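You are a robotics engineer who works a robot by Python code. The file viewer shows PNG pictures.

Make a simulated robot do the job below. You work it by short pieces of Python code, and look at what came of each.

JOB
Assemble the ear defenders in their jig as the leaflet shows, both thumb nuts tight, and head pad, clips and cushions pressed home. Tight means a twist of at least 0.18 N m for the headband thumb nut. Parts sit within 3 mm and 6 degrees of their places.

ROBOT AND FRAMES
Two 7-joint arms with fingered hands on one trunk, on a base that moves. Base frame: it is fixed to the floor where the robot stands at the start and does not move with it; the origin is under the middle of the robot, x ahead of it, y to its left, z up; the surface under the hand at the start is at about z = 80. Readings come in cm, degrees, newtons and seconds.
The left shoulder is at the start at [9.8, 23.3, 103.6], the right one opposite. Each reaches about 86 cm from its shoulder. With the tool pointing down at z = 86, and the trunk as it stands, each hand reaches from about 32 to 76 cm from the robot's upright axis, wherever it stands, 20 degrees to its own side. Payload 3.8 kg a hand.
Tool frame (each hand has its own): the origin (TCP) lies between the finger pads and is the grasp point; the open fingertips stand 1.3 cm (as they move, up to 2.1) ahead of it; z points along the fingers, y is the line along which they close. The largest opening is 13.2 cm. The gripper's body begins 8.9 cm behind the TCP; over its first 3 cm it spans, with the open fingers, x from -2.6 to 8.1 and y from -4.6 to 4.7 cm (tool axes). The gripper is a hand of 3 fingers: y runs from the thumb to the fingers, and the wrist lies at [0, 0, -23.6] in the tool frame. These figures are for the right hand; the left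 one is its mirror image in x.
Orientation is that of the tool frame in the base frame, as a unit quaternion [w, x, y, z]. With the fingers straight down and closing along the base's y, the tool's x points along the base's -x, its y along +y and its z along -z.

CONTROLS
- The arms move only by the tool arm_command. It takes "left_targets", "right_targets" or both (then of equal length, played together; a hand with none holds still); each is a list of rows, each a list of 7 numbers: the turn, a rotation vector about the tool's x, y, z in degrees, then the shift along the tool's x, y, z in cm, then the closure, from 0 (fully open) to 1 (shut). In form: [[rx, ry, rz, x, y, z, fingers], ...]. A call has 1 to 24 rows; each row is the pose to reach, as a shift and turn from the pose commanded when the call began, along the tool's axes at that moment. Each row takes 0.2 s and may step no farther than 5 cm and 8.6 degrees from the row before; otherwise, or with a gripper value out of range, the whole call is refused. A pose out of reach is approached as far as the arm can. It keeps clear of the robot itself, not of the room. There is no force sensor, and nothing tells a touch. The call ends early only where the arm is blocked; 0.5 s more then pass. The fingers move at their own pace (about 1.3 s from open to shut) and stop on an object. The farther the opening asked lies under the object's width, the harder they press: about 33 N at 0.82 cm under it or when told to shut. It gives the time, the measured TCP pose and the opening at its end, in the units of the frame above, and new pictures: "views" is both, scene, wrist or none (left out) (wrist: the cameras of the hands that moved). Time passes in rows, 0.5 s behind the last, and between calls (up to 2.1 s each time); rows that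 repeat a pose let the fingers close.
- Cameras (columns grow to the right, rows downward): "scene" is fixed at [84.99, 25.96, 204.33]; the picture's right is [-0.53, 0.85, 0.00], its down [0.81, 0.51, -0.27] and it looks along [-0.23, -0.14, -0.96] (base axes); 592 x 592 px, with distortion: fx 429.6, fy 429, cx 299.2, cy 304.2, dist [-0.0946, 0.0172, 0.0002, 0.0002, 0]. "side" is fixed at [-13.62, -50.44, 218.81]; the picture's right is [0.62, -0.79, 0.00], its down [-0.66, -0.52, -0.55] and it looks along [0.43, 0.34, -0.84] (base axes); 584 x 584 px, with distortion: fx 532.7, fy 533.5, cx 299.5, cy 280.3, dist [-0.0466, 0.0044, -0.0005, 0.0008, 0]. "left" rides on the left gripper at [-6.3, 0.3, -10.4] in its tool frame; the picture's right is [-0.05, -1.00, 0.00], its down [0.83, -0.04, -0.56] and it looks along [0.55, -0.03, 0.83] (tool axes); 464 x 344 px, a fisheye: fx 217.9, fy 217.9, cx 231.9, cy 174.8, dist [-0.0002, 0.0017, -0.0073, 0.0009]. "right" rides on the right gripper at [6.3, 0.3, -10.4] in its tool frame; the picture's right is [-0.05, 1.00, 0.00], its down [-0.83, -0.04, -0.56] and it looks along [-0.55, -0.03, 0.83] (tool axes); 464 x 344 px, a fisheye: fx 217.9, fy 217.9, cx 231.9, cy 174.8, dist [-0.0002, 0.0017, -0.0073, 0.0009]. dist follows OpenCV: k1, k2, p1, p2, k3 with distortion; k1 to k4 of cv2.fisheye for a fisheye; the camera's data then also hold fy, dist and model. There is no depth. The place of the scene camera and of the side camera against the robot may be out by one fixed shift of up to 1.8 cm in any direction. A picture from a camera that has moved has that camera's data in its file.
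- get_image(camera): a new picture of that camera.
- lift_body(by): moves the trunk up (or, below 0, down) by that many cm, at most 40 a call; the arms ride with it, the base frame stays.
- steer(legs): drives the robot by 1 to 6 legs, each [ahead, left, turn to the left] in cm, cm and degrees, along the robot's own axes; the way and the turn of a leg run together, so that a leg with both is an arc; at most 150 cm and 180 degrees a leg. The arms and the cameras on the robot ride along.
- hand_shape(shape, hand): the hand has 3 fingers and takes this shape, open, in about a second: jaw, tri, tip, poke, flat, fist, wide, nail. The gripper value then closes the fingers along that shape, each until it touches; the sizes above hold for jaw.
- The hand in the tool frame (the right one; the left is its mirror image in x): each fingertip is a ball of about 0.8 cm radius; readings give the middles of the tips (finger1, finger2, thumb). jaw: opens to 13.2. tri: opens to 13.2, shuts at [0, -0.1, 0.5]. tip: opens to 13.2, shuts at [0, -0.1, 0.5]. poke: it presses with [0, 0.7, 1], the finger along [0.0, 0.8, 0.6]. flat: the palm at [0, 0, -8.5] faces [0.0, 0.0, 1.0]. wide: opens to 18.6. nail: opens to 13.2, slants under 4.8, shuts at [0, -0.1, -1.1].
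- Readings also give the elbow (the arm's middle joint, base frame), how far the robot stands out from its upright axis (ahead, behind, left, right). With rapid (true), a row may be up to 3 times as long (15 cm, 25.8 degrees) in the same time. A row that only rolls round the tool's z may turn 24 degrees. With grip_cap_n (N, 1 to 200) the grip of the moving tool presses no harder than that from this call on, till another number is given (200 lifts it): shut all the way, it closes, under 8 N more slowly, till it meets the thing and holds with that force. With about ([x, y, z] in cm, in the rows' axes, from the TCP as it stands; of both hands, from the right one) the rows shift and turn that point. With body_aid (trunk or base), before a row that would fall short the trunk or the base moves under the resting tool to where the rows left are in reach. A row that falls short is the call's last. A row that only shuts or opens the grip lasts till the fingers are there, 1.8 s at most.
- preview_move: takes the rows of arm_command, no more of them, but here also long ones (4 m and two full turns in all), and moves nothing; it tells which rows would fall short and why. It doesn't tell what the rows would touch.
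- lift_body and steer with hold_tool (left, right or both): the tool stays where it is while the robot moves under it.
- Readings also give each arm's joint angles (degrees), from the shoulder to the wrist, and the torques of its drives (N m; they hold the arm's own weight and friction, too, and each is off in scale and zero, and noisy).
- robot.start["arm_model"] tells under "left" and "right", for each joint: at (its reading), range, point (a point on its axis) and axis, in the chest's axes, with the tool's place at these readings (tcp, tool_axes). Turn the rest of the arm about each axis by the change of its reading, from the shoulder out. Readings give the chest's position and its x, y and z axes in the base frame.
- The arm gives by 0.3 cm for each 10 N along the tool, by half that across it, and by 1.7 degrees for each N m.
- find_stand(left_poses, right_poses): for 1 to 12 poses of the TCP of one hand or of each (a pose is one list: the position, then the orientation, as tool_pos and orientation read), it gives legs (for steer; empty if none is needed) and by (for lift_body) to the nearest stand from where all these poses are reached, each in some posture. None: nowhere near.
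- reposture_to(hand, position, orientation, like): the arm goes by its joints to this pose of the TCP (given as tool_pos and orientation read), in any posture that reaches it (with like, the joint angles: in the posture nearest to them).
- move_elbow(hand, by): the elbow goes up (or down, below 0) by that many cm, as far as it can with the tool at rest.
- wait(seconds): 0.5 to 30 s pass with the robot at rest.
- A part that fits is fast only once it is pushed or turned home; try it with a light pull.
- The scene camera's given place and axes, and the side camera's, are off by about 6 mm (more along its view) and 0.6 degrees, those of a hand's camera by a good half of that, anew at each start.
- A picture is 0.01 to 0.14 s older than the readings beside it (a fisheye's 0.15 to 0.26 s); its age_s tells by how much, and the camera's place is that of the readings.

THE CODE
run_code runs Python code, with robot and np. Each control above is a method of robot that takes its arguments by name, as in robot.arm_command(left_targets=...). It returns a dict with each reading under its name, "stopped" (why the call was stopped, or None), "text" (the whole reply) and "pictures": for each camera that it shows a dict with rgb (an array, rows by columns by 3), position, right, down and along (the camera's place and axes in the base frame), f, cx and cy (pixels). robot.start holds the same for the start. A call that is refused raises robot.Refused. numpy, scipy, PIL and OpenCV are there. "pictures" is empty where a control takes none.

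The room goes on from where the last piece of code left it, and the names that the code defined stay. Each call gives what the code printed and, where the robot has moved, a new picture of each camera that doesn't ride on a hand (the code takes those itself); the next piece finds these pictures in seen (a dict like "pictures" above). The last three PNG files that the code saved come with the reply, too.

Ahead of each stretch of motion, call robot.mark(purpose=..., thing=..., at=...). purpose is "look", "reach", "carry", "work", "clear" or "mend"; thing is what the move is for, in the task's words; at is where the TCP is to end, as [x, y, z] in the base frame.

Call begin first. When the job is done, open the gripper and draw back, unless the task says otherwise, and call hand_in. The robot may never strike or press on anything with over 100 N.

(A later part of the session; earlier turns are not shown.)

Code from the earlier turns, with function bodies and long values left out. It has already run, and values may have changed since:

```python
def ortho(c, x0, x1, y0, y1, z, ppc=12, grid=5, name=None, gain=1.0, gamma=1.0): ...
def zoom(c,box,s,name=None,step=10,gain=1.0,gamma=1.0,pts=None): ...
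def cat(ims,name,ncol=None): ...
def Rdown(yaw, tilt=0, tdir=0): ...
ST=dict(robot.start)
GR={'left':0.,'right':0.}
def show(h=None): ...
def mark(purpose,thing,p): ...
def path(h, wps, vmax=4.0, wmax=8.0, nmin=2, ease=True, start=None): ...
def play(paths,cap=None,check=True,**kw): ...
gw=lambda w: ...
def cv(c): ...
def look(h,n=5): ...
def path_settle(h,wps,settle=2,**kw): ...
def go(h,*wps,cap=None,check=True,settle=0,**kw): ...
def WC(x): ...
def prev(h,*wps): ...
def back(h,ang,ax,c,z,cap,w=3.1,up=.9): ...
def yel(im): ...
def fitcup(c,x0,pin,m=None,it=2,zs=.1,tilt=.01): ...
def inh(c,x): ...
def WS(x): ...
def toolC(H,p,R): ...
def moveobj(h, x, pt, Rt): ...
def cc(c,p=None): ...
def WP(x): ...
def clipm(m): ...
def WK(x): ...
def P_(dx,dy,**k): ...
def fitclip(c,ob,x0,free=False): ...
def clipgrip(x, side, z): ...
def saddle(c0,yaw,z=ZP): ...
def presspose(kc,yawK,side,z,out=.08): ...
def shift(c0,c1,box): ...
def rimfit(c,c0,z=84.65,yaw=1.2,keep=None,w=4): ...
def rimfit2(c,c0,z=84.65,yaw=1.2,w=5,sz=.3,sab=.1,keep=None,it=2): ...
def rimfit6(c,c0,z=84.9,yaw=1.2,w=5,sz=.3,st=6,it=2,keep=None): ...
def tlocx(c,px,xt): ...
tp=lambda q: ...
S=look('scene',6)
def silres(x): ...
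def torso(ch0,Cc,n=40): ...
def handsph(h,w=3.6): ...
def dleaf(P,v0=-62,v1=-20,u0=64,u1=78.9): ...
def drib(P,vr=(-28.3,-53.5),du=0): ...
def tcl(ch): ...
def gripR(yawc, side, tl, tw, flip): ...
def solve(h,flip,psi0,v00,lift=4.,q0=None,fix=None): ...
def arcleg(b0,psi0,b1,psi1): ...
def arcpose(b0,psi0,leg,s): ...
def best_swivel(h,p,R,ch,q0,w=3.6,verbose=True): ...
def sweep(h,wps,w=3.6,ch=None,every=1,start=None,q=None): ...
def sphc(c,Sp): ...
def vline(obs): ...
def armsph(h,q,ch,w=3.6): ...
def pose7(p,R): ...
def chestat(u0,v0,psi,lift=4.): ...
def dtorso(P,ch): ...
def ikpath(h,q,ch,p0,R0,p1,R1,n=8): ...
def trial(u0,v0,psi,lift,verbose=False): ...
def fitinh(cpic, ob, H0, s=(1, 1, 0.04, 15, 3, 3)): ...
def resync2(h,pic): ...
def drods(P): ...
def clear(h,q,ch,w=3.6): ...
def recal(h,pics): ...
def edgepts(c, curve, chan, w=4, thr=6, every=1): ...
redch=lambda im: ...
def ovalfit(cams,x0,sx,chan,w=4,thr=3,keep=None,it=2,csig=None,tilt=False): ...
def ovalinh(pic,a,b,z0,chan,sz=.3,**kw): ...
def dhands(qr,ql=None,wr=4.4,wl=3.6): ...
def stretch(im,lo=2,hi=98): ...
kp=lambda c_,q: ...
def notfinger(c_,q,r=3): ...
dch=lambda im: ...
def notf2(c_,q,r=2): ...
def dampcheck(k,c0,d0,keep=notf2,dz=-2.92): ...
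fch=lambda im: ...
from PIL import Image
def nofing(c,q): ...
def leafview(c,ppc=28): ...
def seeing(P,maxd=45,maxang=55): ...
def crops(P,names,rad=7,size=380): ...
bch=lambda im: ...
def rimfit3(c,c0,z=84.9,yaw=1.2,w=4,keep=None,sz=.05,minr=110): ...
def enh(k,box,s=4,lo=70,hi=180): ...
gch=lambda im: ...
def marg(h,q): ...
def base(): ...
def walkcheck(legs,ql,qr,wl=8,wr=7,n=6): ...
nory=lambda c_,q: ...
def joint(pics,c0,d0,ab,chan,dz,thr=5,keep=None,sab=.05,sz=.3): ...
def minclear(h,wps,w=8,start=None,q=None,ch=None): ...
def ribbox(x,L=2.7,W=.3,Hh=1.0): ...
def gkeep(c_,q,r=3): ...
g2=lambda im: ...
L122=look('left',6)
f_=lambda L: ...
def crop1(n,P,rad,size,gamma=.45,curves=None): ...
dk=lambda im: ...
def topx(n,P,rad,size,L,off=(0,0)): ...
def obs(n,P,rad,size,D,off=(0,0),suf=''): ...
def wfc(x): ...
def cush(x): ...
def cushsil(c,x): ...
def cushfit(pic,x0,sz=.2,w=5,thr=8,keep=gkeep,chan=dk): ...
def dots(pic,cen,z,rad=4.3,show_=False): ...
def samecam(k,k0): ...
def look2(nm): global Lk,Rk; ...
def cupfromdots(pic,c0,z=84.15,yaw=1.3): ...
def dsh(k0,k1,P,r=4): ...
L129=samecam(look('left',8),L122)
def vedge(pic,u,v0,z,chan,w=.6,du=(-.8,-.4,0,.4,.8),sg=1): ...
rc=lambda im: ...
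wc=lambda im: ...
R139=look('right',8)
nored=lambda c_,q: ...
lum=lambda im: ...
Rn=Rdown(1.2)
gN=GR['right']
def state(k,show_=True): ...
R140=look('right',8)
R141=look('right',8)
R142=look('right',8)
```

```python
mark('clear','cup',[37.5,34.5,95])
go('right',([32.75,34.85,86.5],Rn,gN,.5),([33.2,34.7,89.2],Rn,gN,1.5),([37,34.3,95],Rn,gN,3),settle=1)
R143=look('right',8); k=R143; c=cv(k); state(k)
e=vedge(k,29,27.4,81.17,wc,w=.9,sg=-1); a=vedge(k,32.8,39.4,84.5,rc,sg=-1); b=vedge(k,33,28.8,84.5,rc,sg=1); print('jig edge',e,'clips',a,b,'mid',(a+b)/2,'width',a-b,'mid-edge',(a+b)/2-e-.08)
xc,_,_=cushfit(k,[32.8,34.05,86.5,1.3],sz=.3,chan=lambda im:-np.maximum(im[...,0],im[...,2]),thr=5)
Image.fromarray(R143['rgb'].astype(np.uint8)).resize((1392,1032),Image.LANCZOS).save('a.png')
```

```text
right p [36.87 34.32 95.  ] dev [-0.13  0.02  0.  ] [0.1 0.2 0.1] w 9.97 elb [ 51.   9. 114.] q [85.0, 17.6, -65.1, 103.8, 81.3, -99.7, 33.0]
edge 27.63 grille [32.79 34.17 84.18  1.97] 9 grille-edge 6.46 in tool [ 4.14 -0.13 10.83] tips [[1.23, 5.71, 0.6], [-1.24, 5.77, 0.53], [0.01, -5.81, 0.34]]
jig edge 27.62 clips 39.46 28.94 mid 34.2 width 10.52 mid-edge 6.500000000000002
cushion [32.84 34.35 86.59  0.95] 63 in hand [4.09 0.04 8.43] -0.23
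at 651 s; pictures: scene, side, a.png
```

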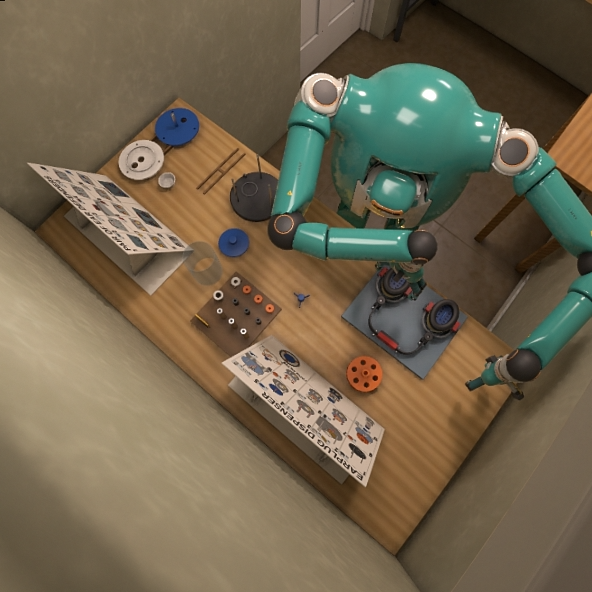

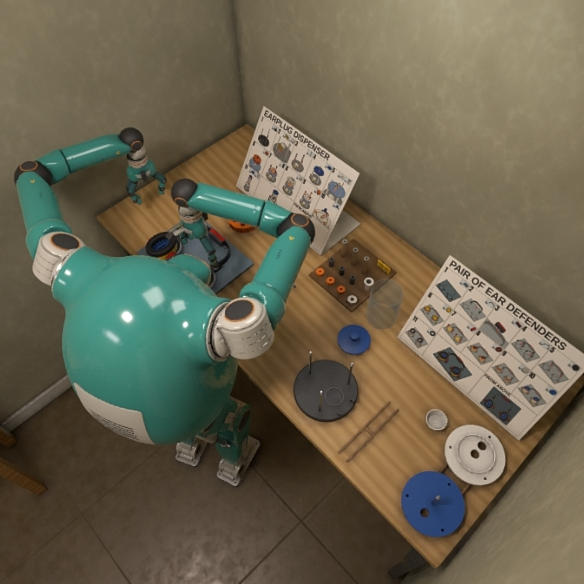

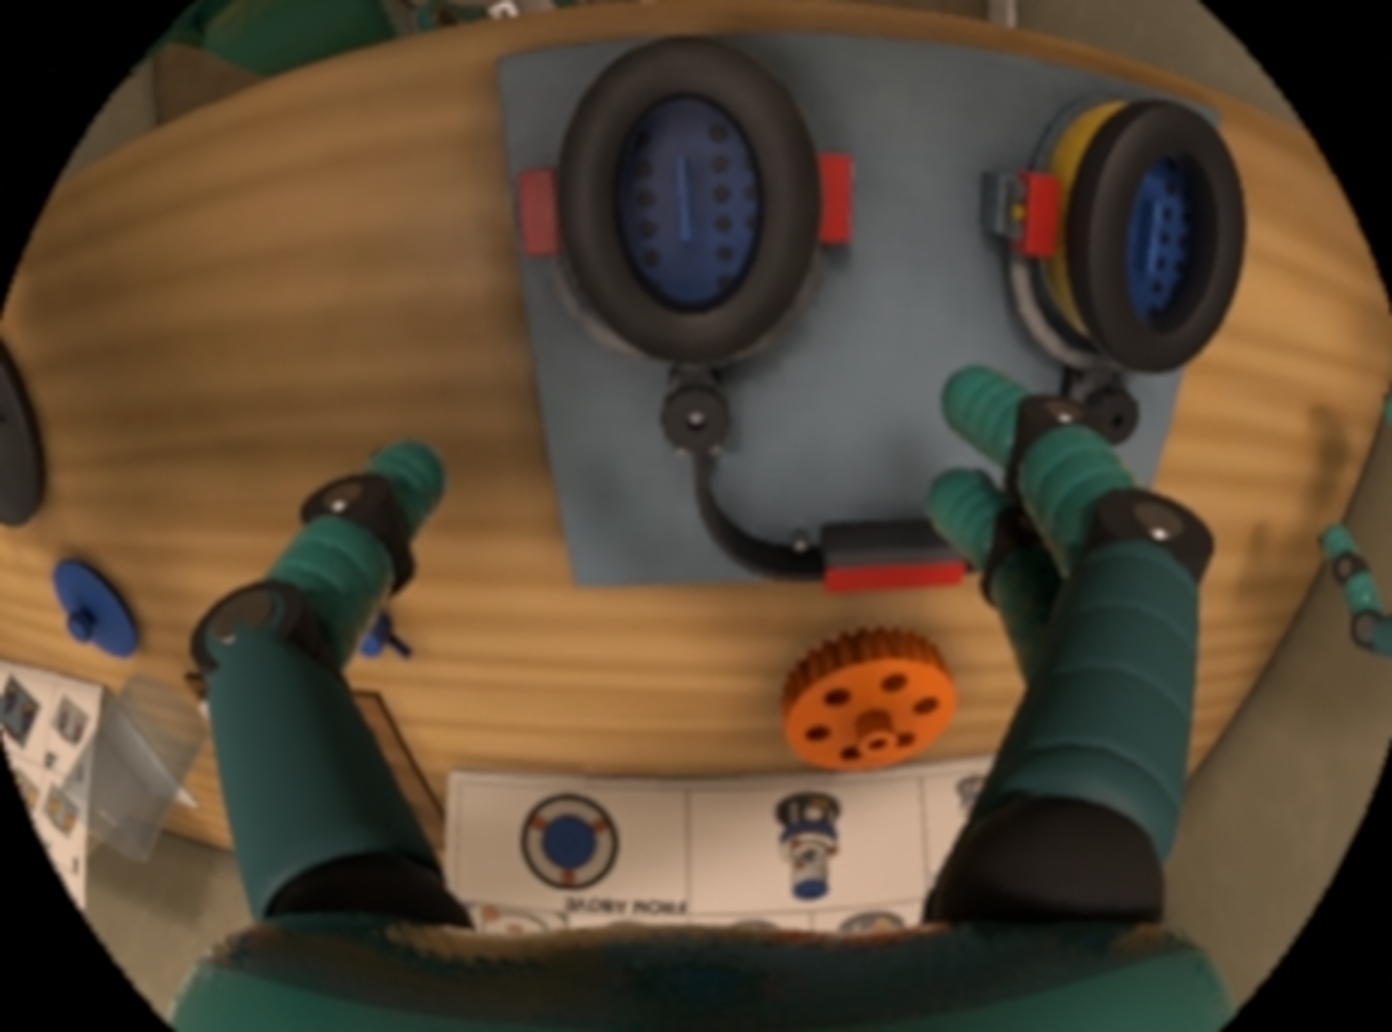

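```python
R144=look('right',16); k=R144; c=cv(k)
cat([ortho(c,28.5,37,43,52,z_,ppc=70,grid=1,gamma=.6) for z_ in (82.2,84.5)],'a.png')
ortho(c,36,52,28,48,82.2,ppc=55,grid=1,gamma=.55,name='b.png')
e=vedge(k,29,27.4,81.17,wc,w=.9,sg=-1); a=vedge(k,32.8,39.4,84.5,rc,sg=-1); b=vedge(k,33,28.8,84.5,rc,sg=1); print('jig edge',e,'clips',a,b,'mid',(a+b)/2,'width',a-b,'mid-edge',(a+b)/2-e-.08)
state(k); xc,_,_=cushfit(k,[32.8,34.2,86.5,1.3],sz=.3,chan=lambda im:-np.maximum(im[...,0],im[...,2]),thr=5)
```

```text
jig edge 27.62 clips 39.46 28.94 mid 34.2 width 10.52 mid-edge 6.500000000000002
edge 27.63 grille [32.79 34.17 84.19  1.94] 9 grille-edge 6.46 in tool [ 4.14 -0.13 10.83] tips [[1.23, 5.71, 0.6], [-1.24, 5.77, 0.53], [0.01, -5.81, 0.34]]
cushion [32.84 34.34 86.58  1.18] 64 in hand [4.09 0.04 8.43] 0.0
at 651 s; pictures: a.png, b.png
```

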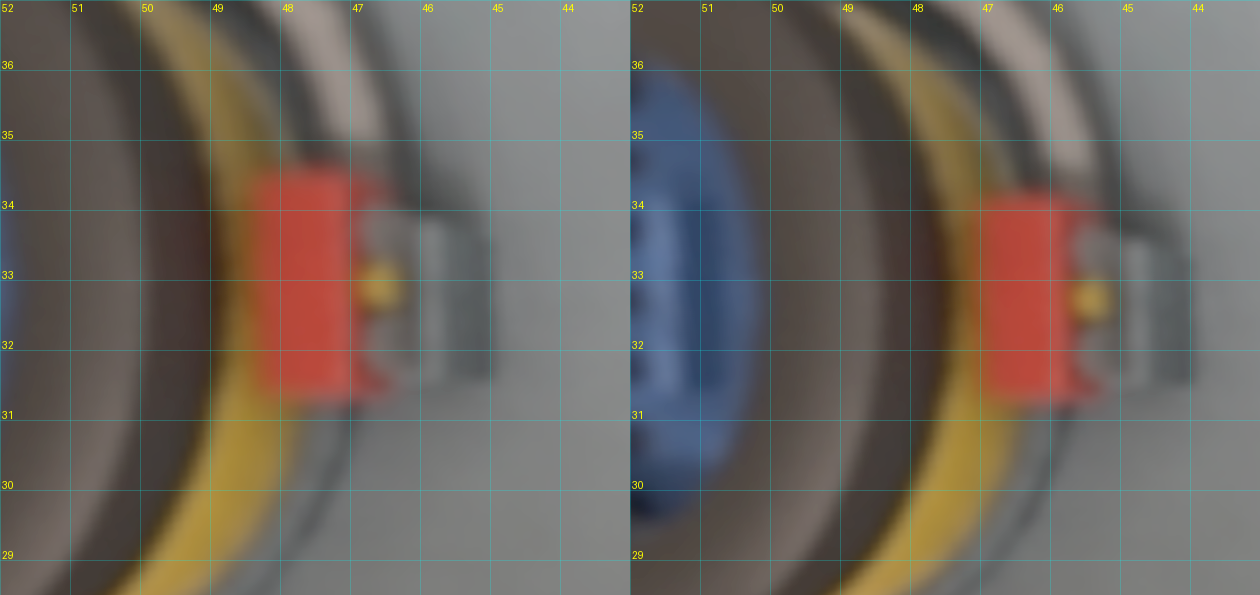

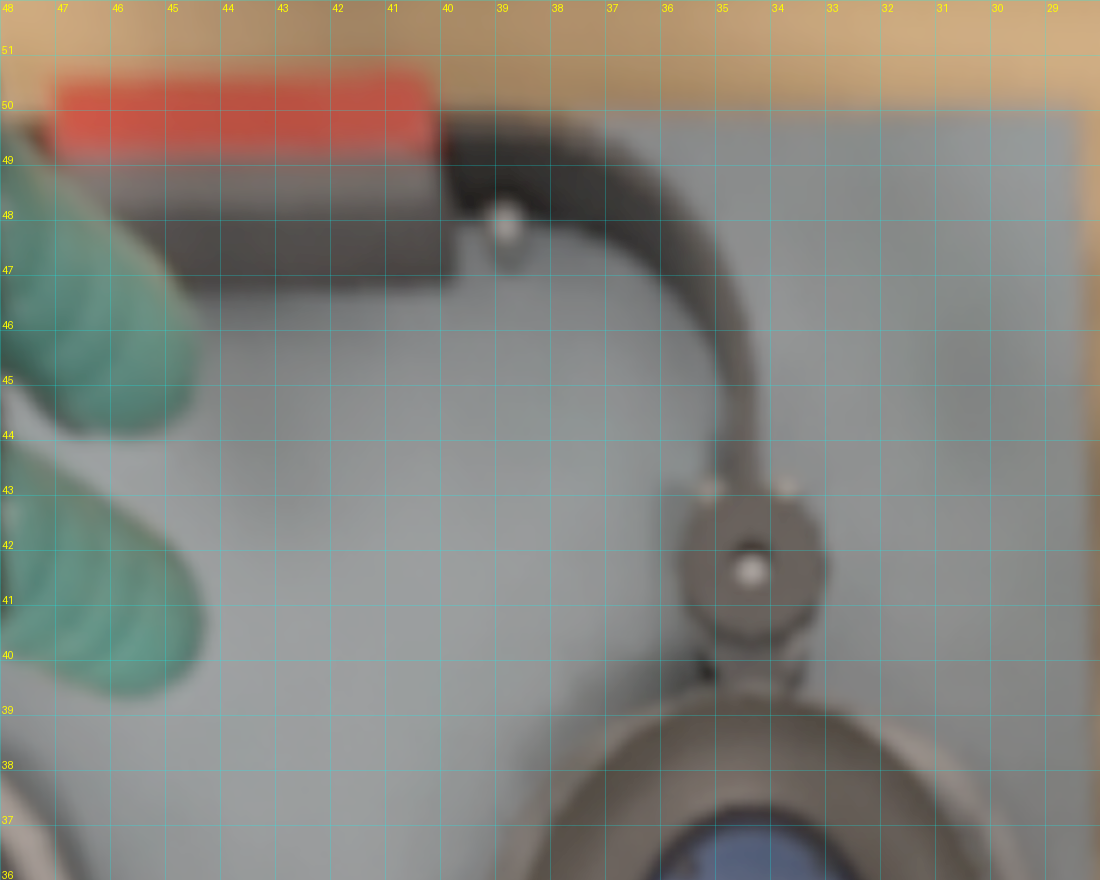

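```python
wl_=[([38,66,93],Rdown(55),gw(9)),([30,56.5,101],Rdown(10),0.)]; wr_=[([42,20,103],Rdown(0),0.)]
ql=minclear('left',wl_,w=13.2); qr=minclear('right',wr_,w=13.2); print(dhands(qr,ql,13.2,13.2))
print(prev('left',*wl_),prev('right',*wr_))
L135=samecam(look('left',8),L122)
for nm,P in dict(rest=[32.3,56.6,81.6],jigedge=[30,57.8,80.7],clip=[32.3,56.2,83.9],yoke=[36,54.6,82.9],nut=[40.3,51.1,84.3],cushion=[35.5,53.6,86.4],seam=[35.5,53.8,85]).items(): print(nm,dsh(L129,L135,P))
```

```text
{'side': (5.8, [37.0, 65.0, 94.0])} ikerr 0.0 q [ 70.  90. -54. 127. -80.  89. -49.]
{'torso': (8.2, [40.0, 25.0, 100.0])} ikerr 0.0 q [  82.   44.  -51.  127.   97. -107.   33.]
20.412199005032154
every row is in reach every row is in reach
rest -0.02
jigedge -0.02
clip -0.02
yoke 0.0
nut -0.02
cushion 0.0
seam -0.02
at 651 s; pictures: scene, side
```

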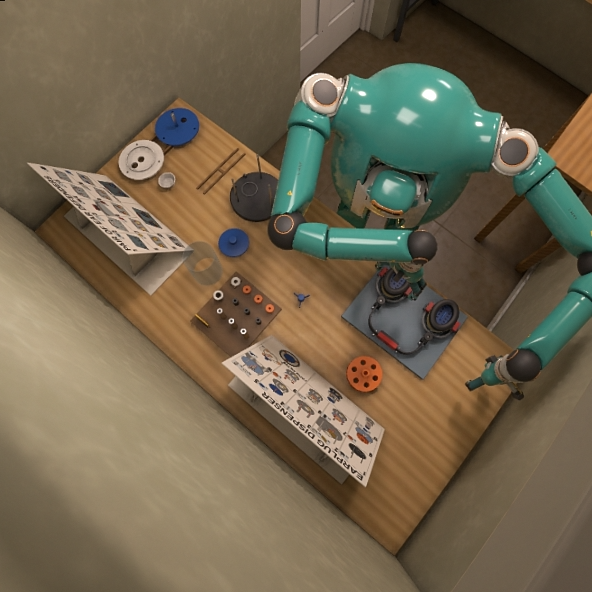

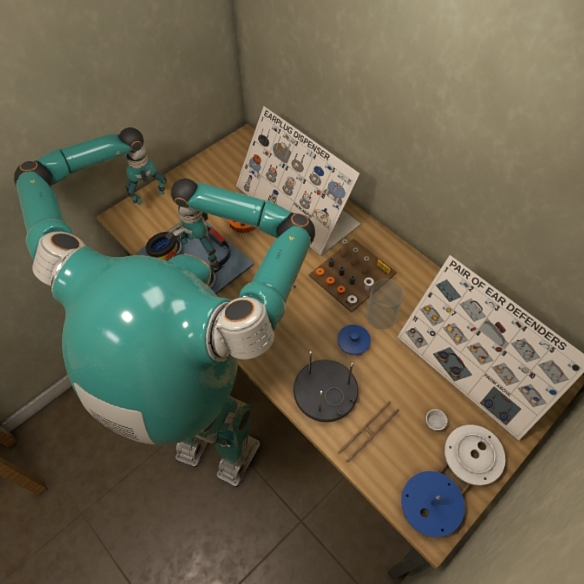

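```python
wl_=[([39,66,93],Rdown(55),gw(9)),([35,57,102],Rdown(15),0.)]
mark('clear','ear defenders',[42,20,103])
play({'left':path_settle('left',wl_,1),'right':path('right',wr_)}); show()
L136=look('left',12); R145=look('right',8)
Image.fromarray(L136['rgb'].astype(np.uint8)).resize((1392,1032),Image.LANCZOS).save('a.png')
k=L136; c=cv(k)
e=vedge(k,29,57.6,81.17,wc,w=.9); a=vedge(k,32.4,56.3,84.5,rc,sg=-1); b=vedge(k,32.6,45.7,84.5,rc,sg=1); print('jig edge',e,'clips',a,b,'mid',(a+b)/2,'edge-mid',e+.07-(a+b)/2)
xg,n=cupfromdots(k,np.array([32.55,50.95])); print('grille',xg.round(2),n)
xc,_,_=cushfit(k,[32.55,50.95,86.5,1.3],sz=.1,chan=lambda im:-np.maximum(im[...,0],im[...,2]),thr=5,w=4)
Sn=look('scene',12); Dn=look('side',12)
cat([ortho(cv(q),22,95,-67,83,80.5,ppc=9,gamma=.8,grid=0) for q in (S,Sn)],'b.png',1)
```

```text
left p [ 34.97  57.08 101.89] dev [-0.03  0.08 -0.11] [-0.3 -0.1 -0.1] w 13.18 elb [  8.  69. 124.] q [75.6, 81.4, -57.1, 117.0, -81.3, 93.1, -44.8]
right p [ 42.2   20.24 103.17] dev [0.2  0.24 0.17] [ 0.4  0.2 -0.1] w 13.12 elb [ 55.  -6. 122.] q [88.8, 47.4, -58.9, 126.1, 99.3, -99.0, 31.5]
base [11.2 14.8] 15.2 chest [  9.4  14.1 118.4] [0.9573, 0.2668, -0.1113] [-48.4, -0.3] t 654.4
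jig edge 57.56 clips 56.44 45.82 mid 51.129999999999995 edge-mid 6.500000000000007
grille [32.67 50.96 84.18  1.04] 3
cushion [32.75 51.15 86.79  1.48] 64 in hand [ 3.81 -5.27 15.03] -13.76
at 654 s; pictures: scene, side, a.png, b.png
```

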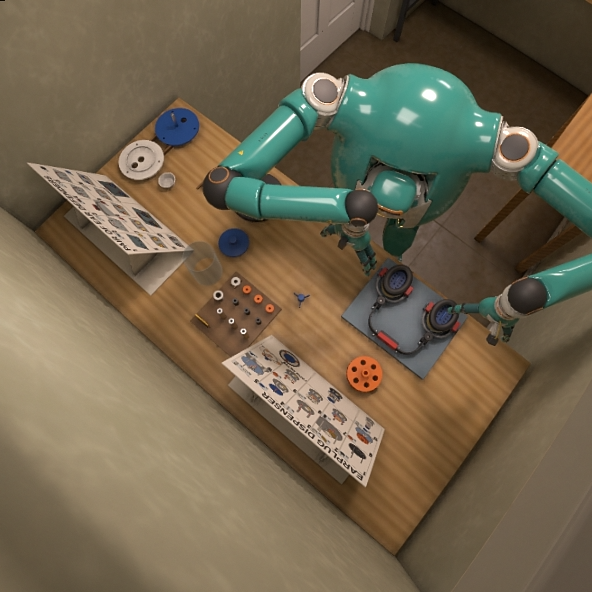

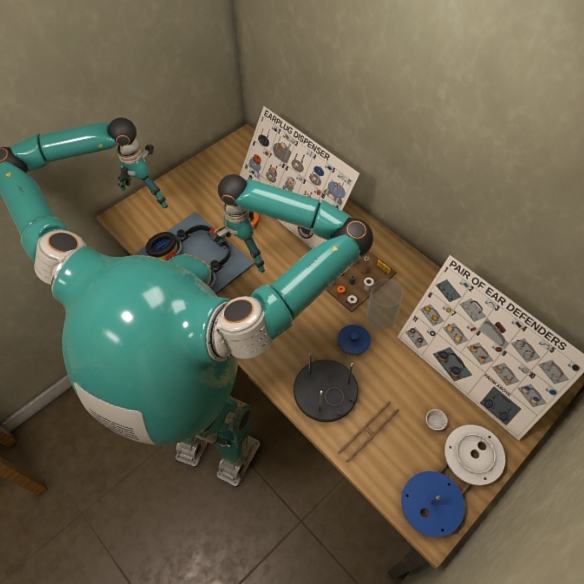

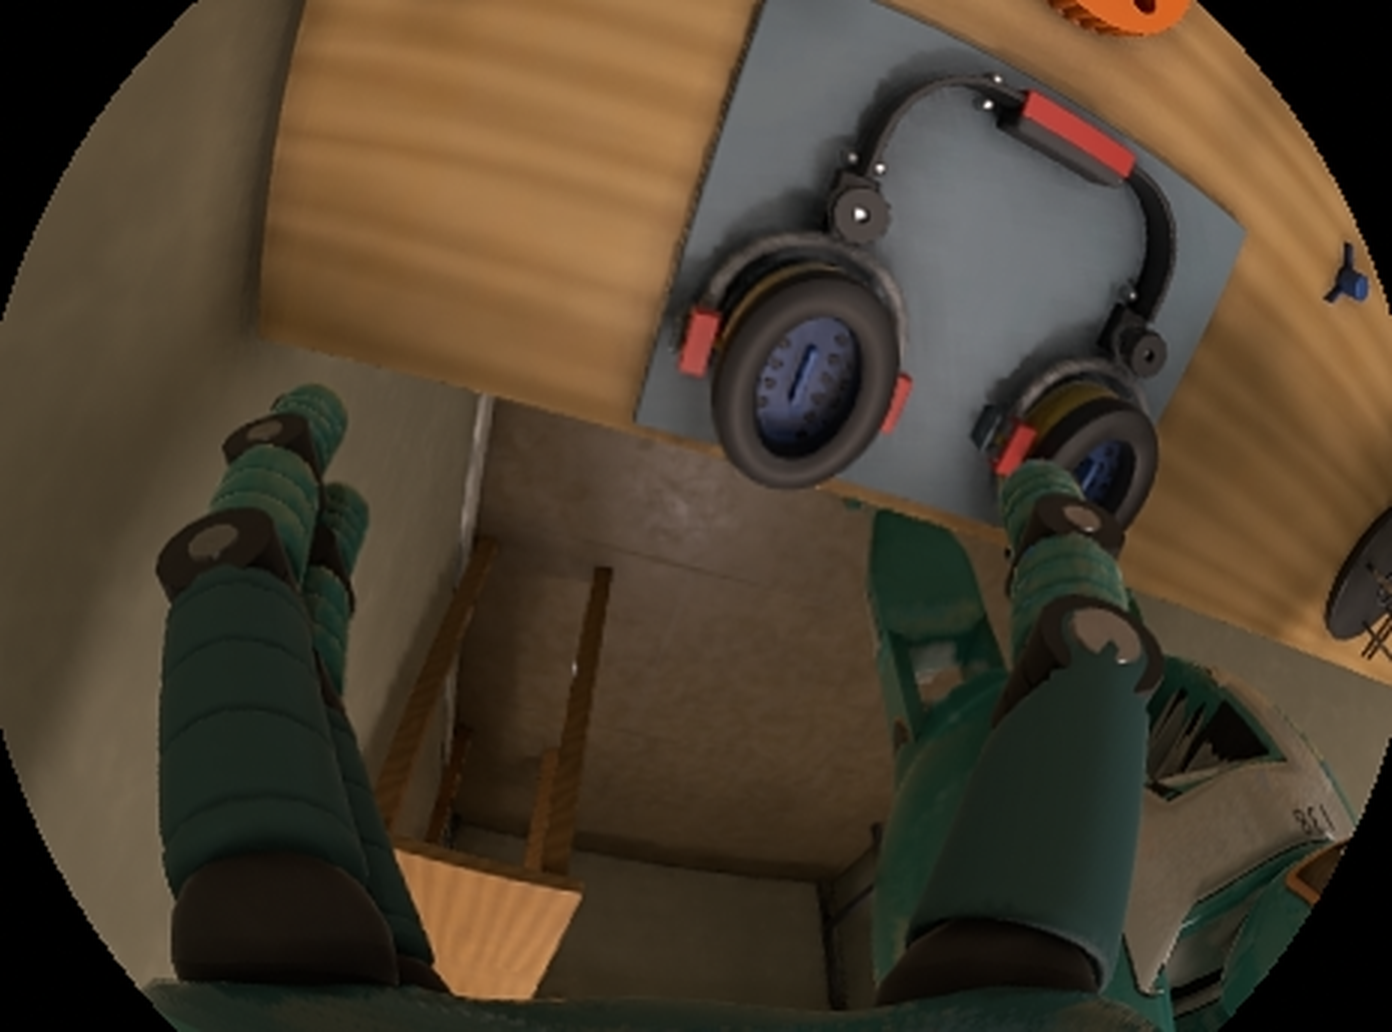

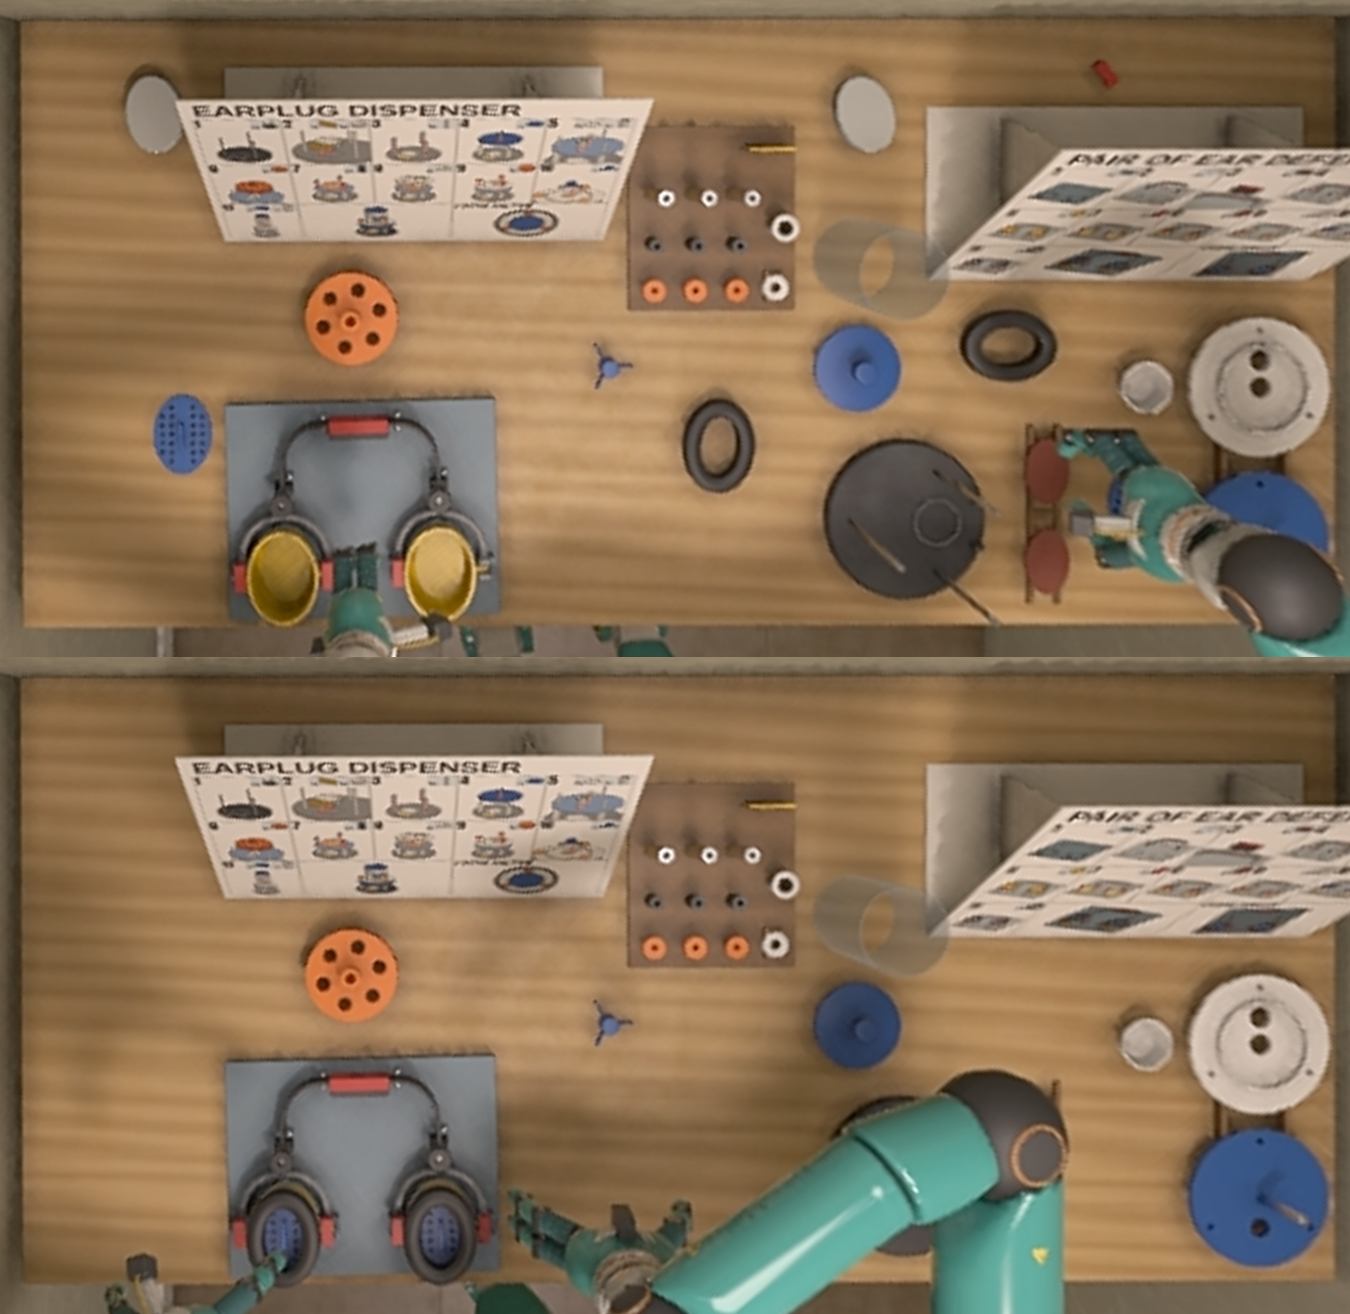

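```python
S0=dict(Sn); S0['rgb']=robot.start['pictures']['scene']['rgb']
cat([ortho(cv(q),22,95,-67,83,80.5,ppc=9,gamma=.8,grid=10) for q in (S0,Sn)],'a.png',1)
```

```text
at 654 s; pictures: a.png
```

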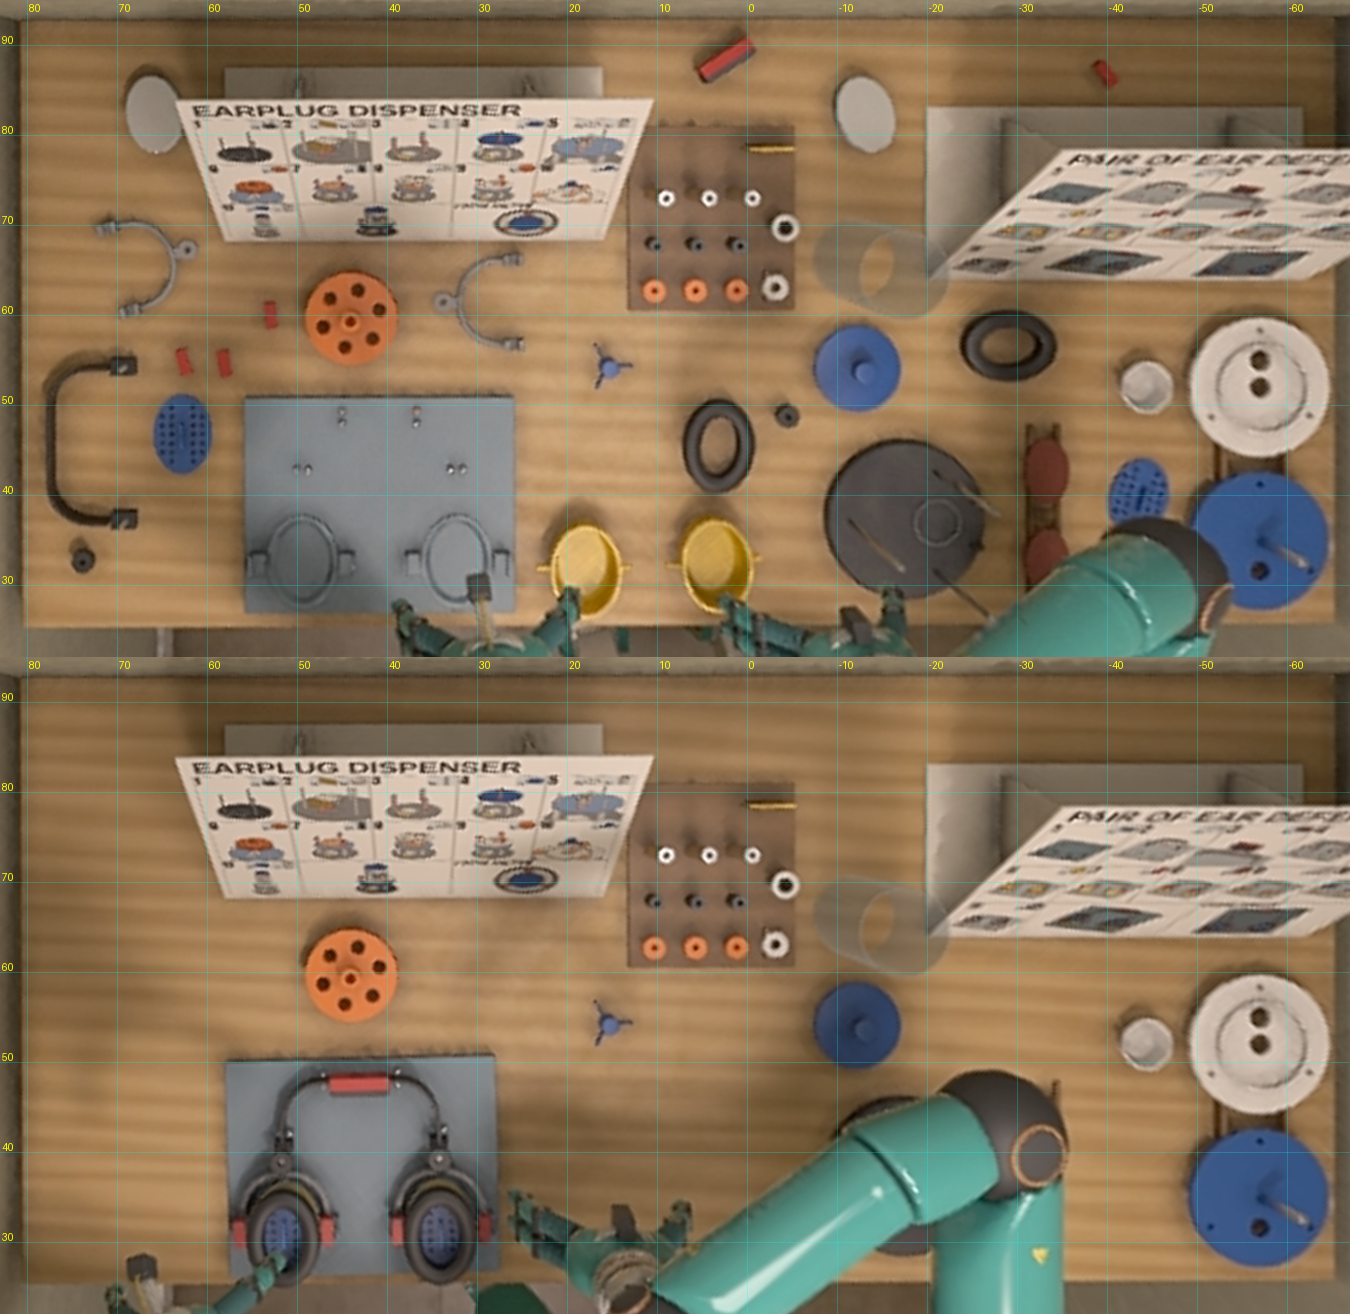

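Request:
hand_in()

```text
Handed in.
```

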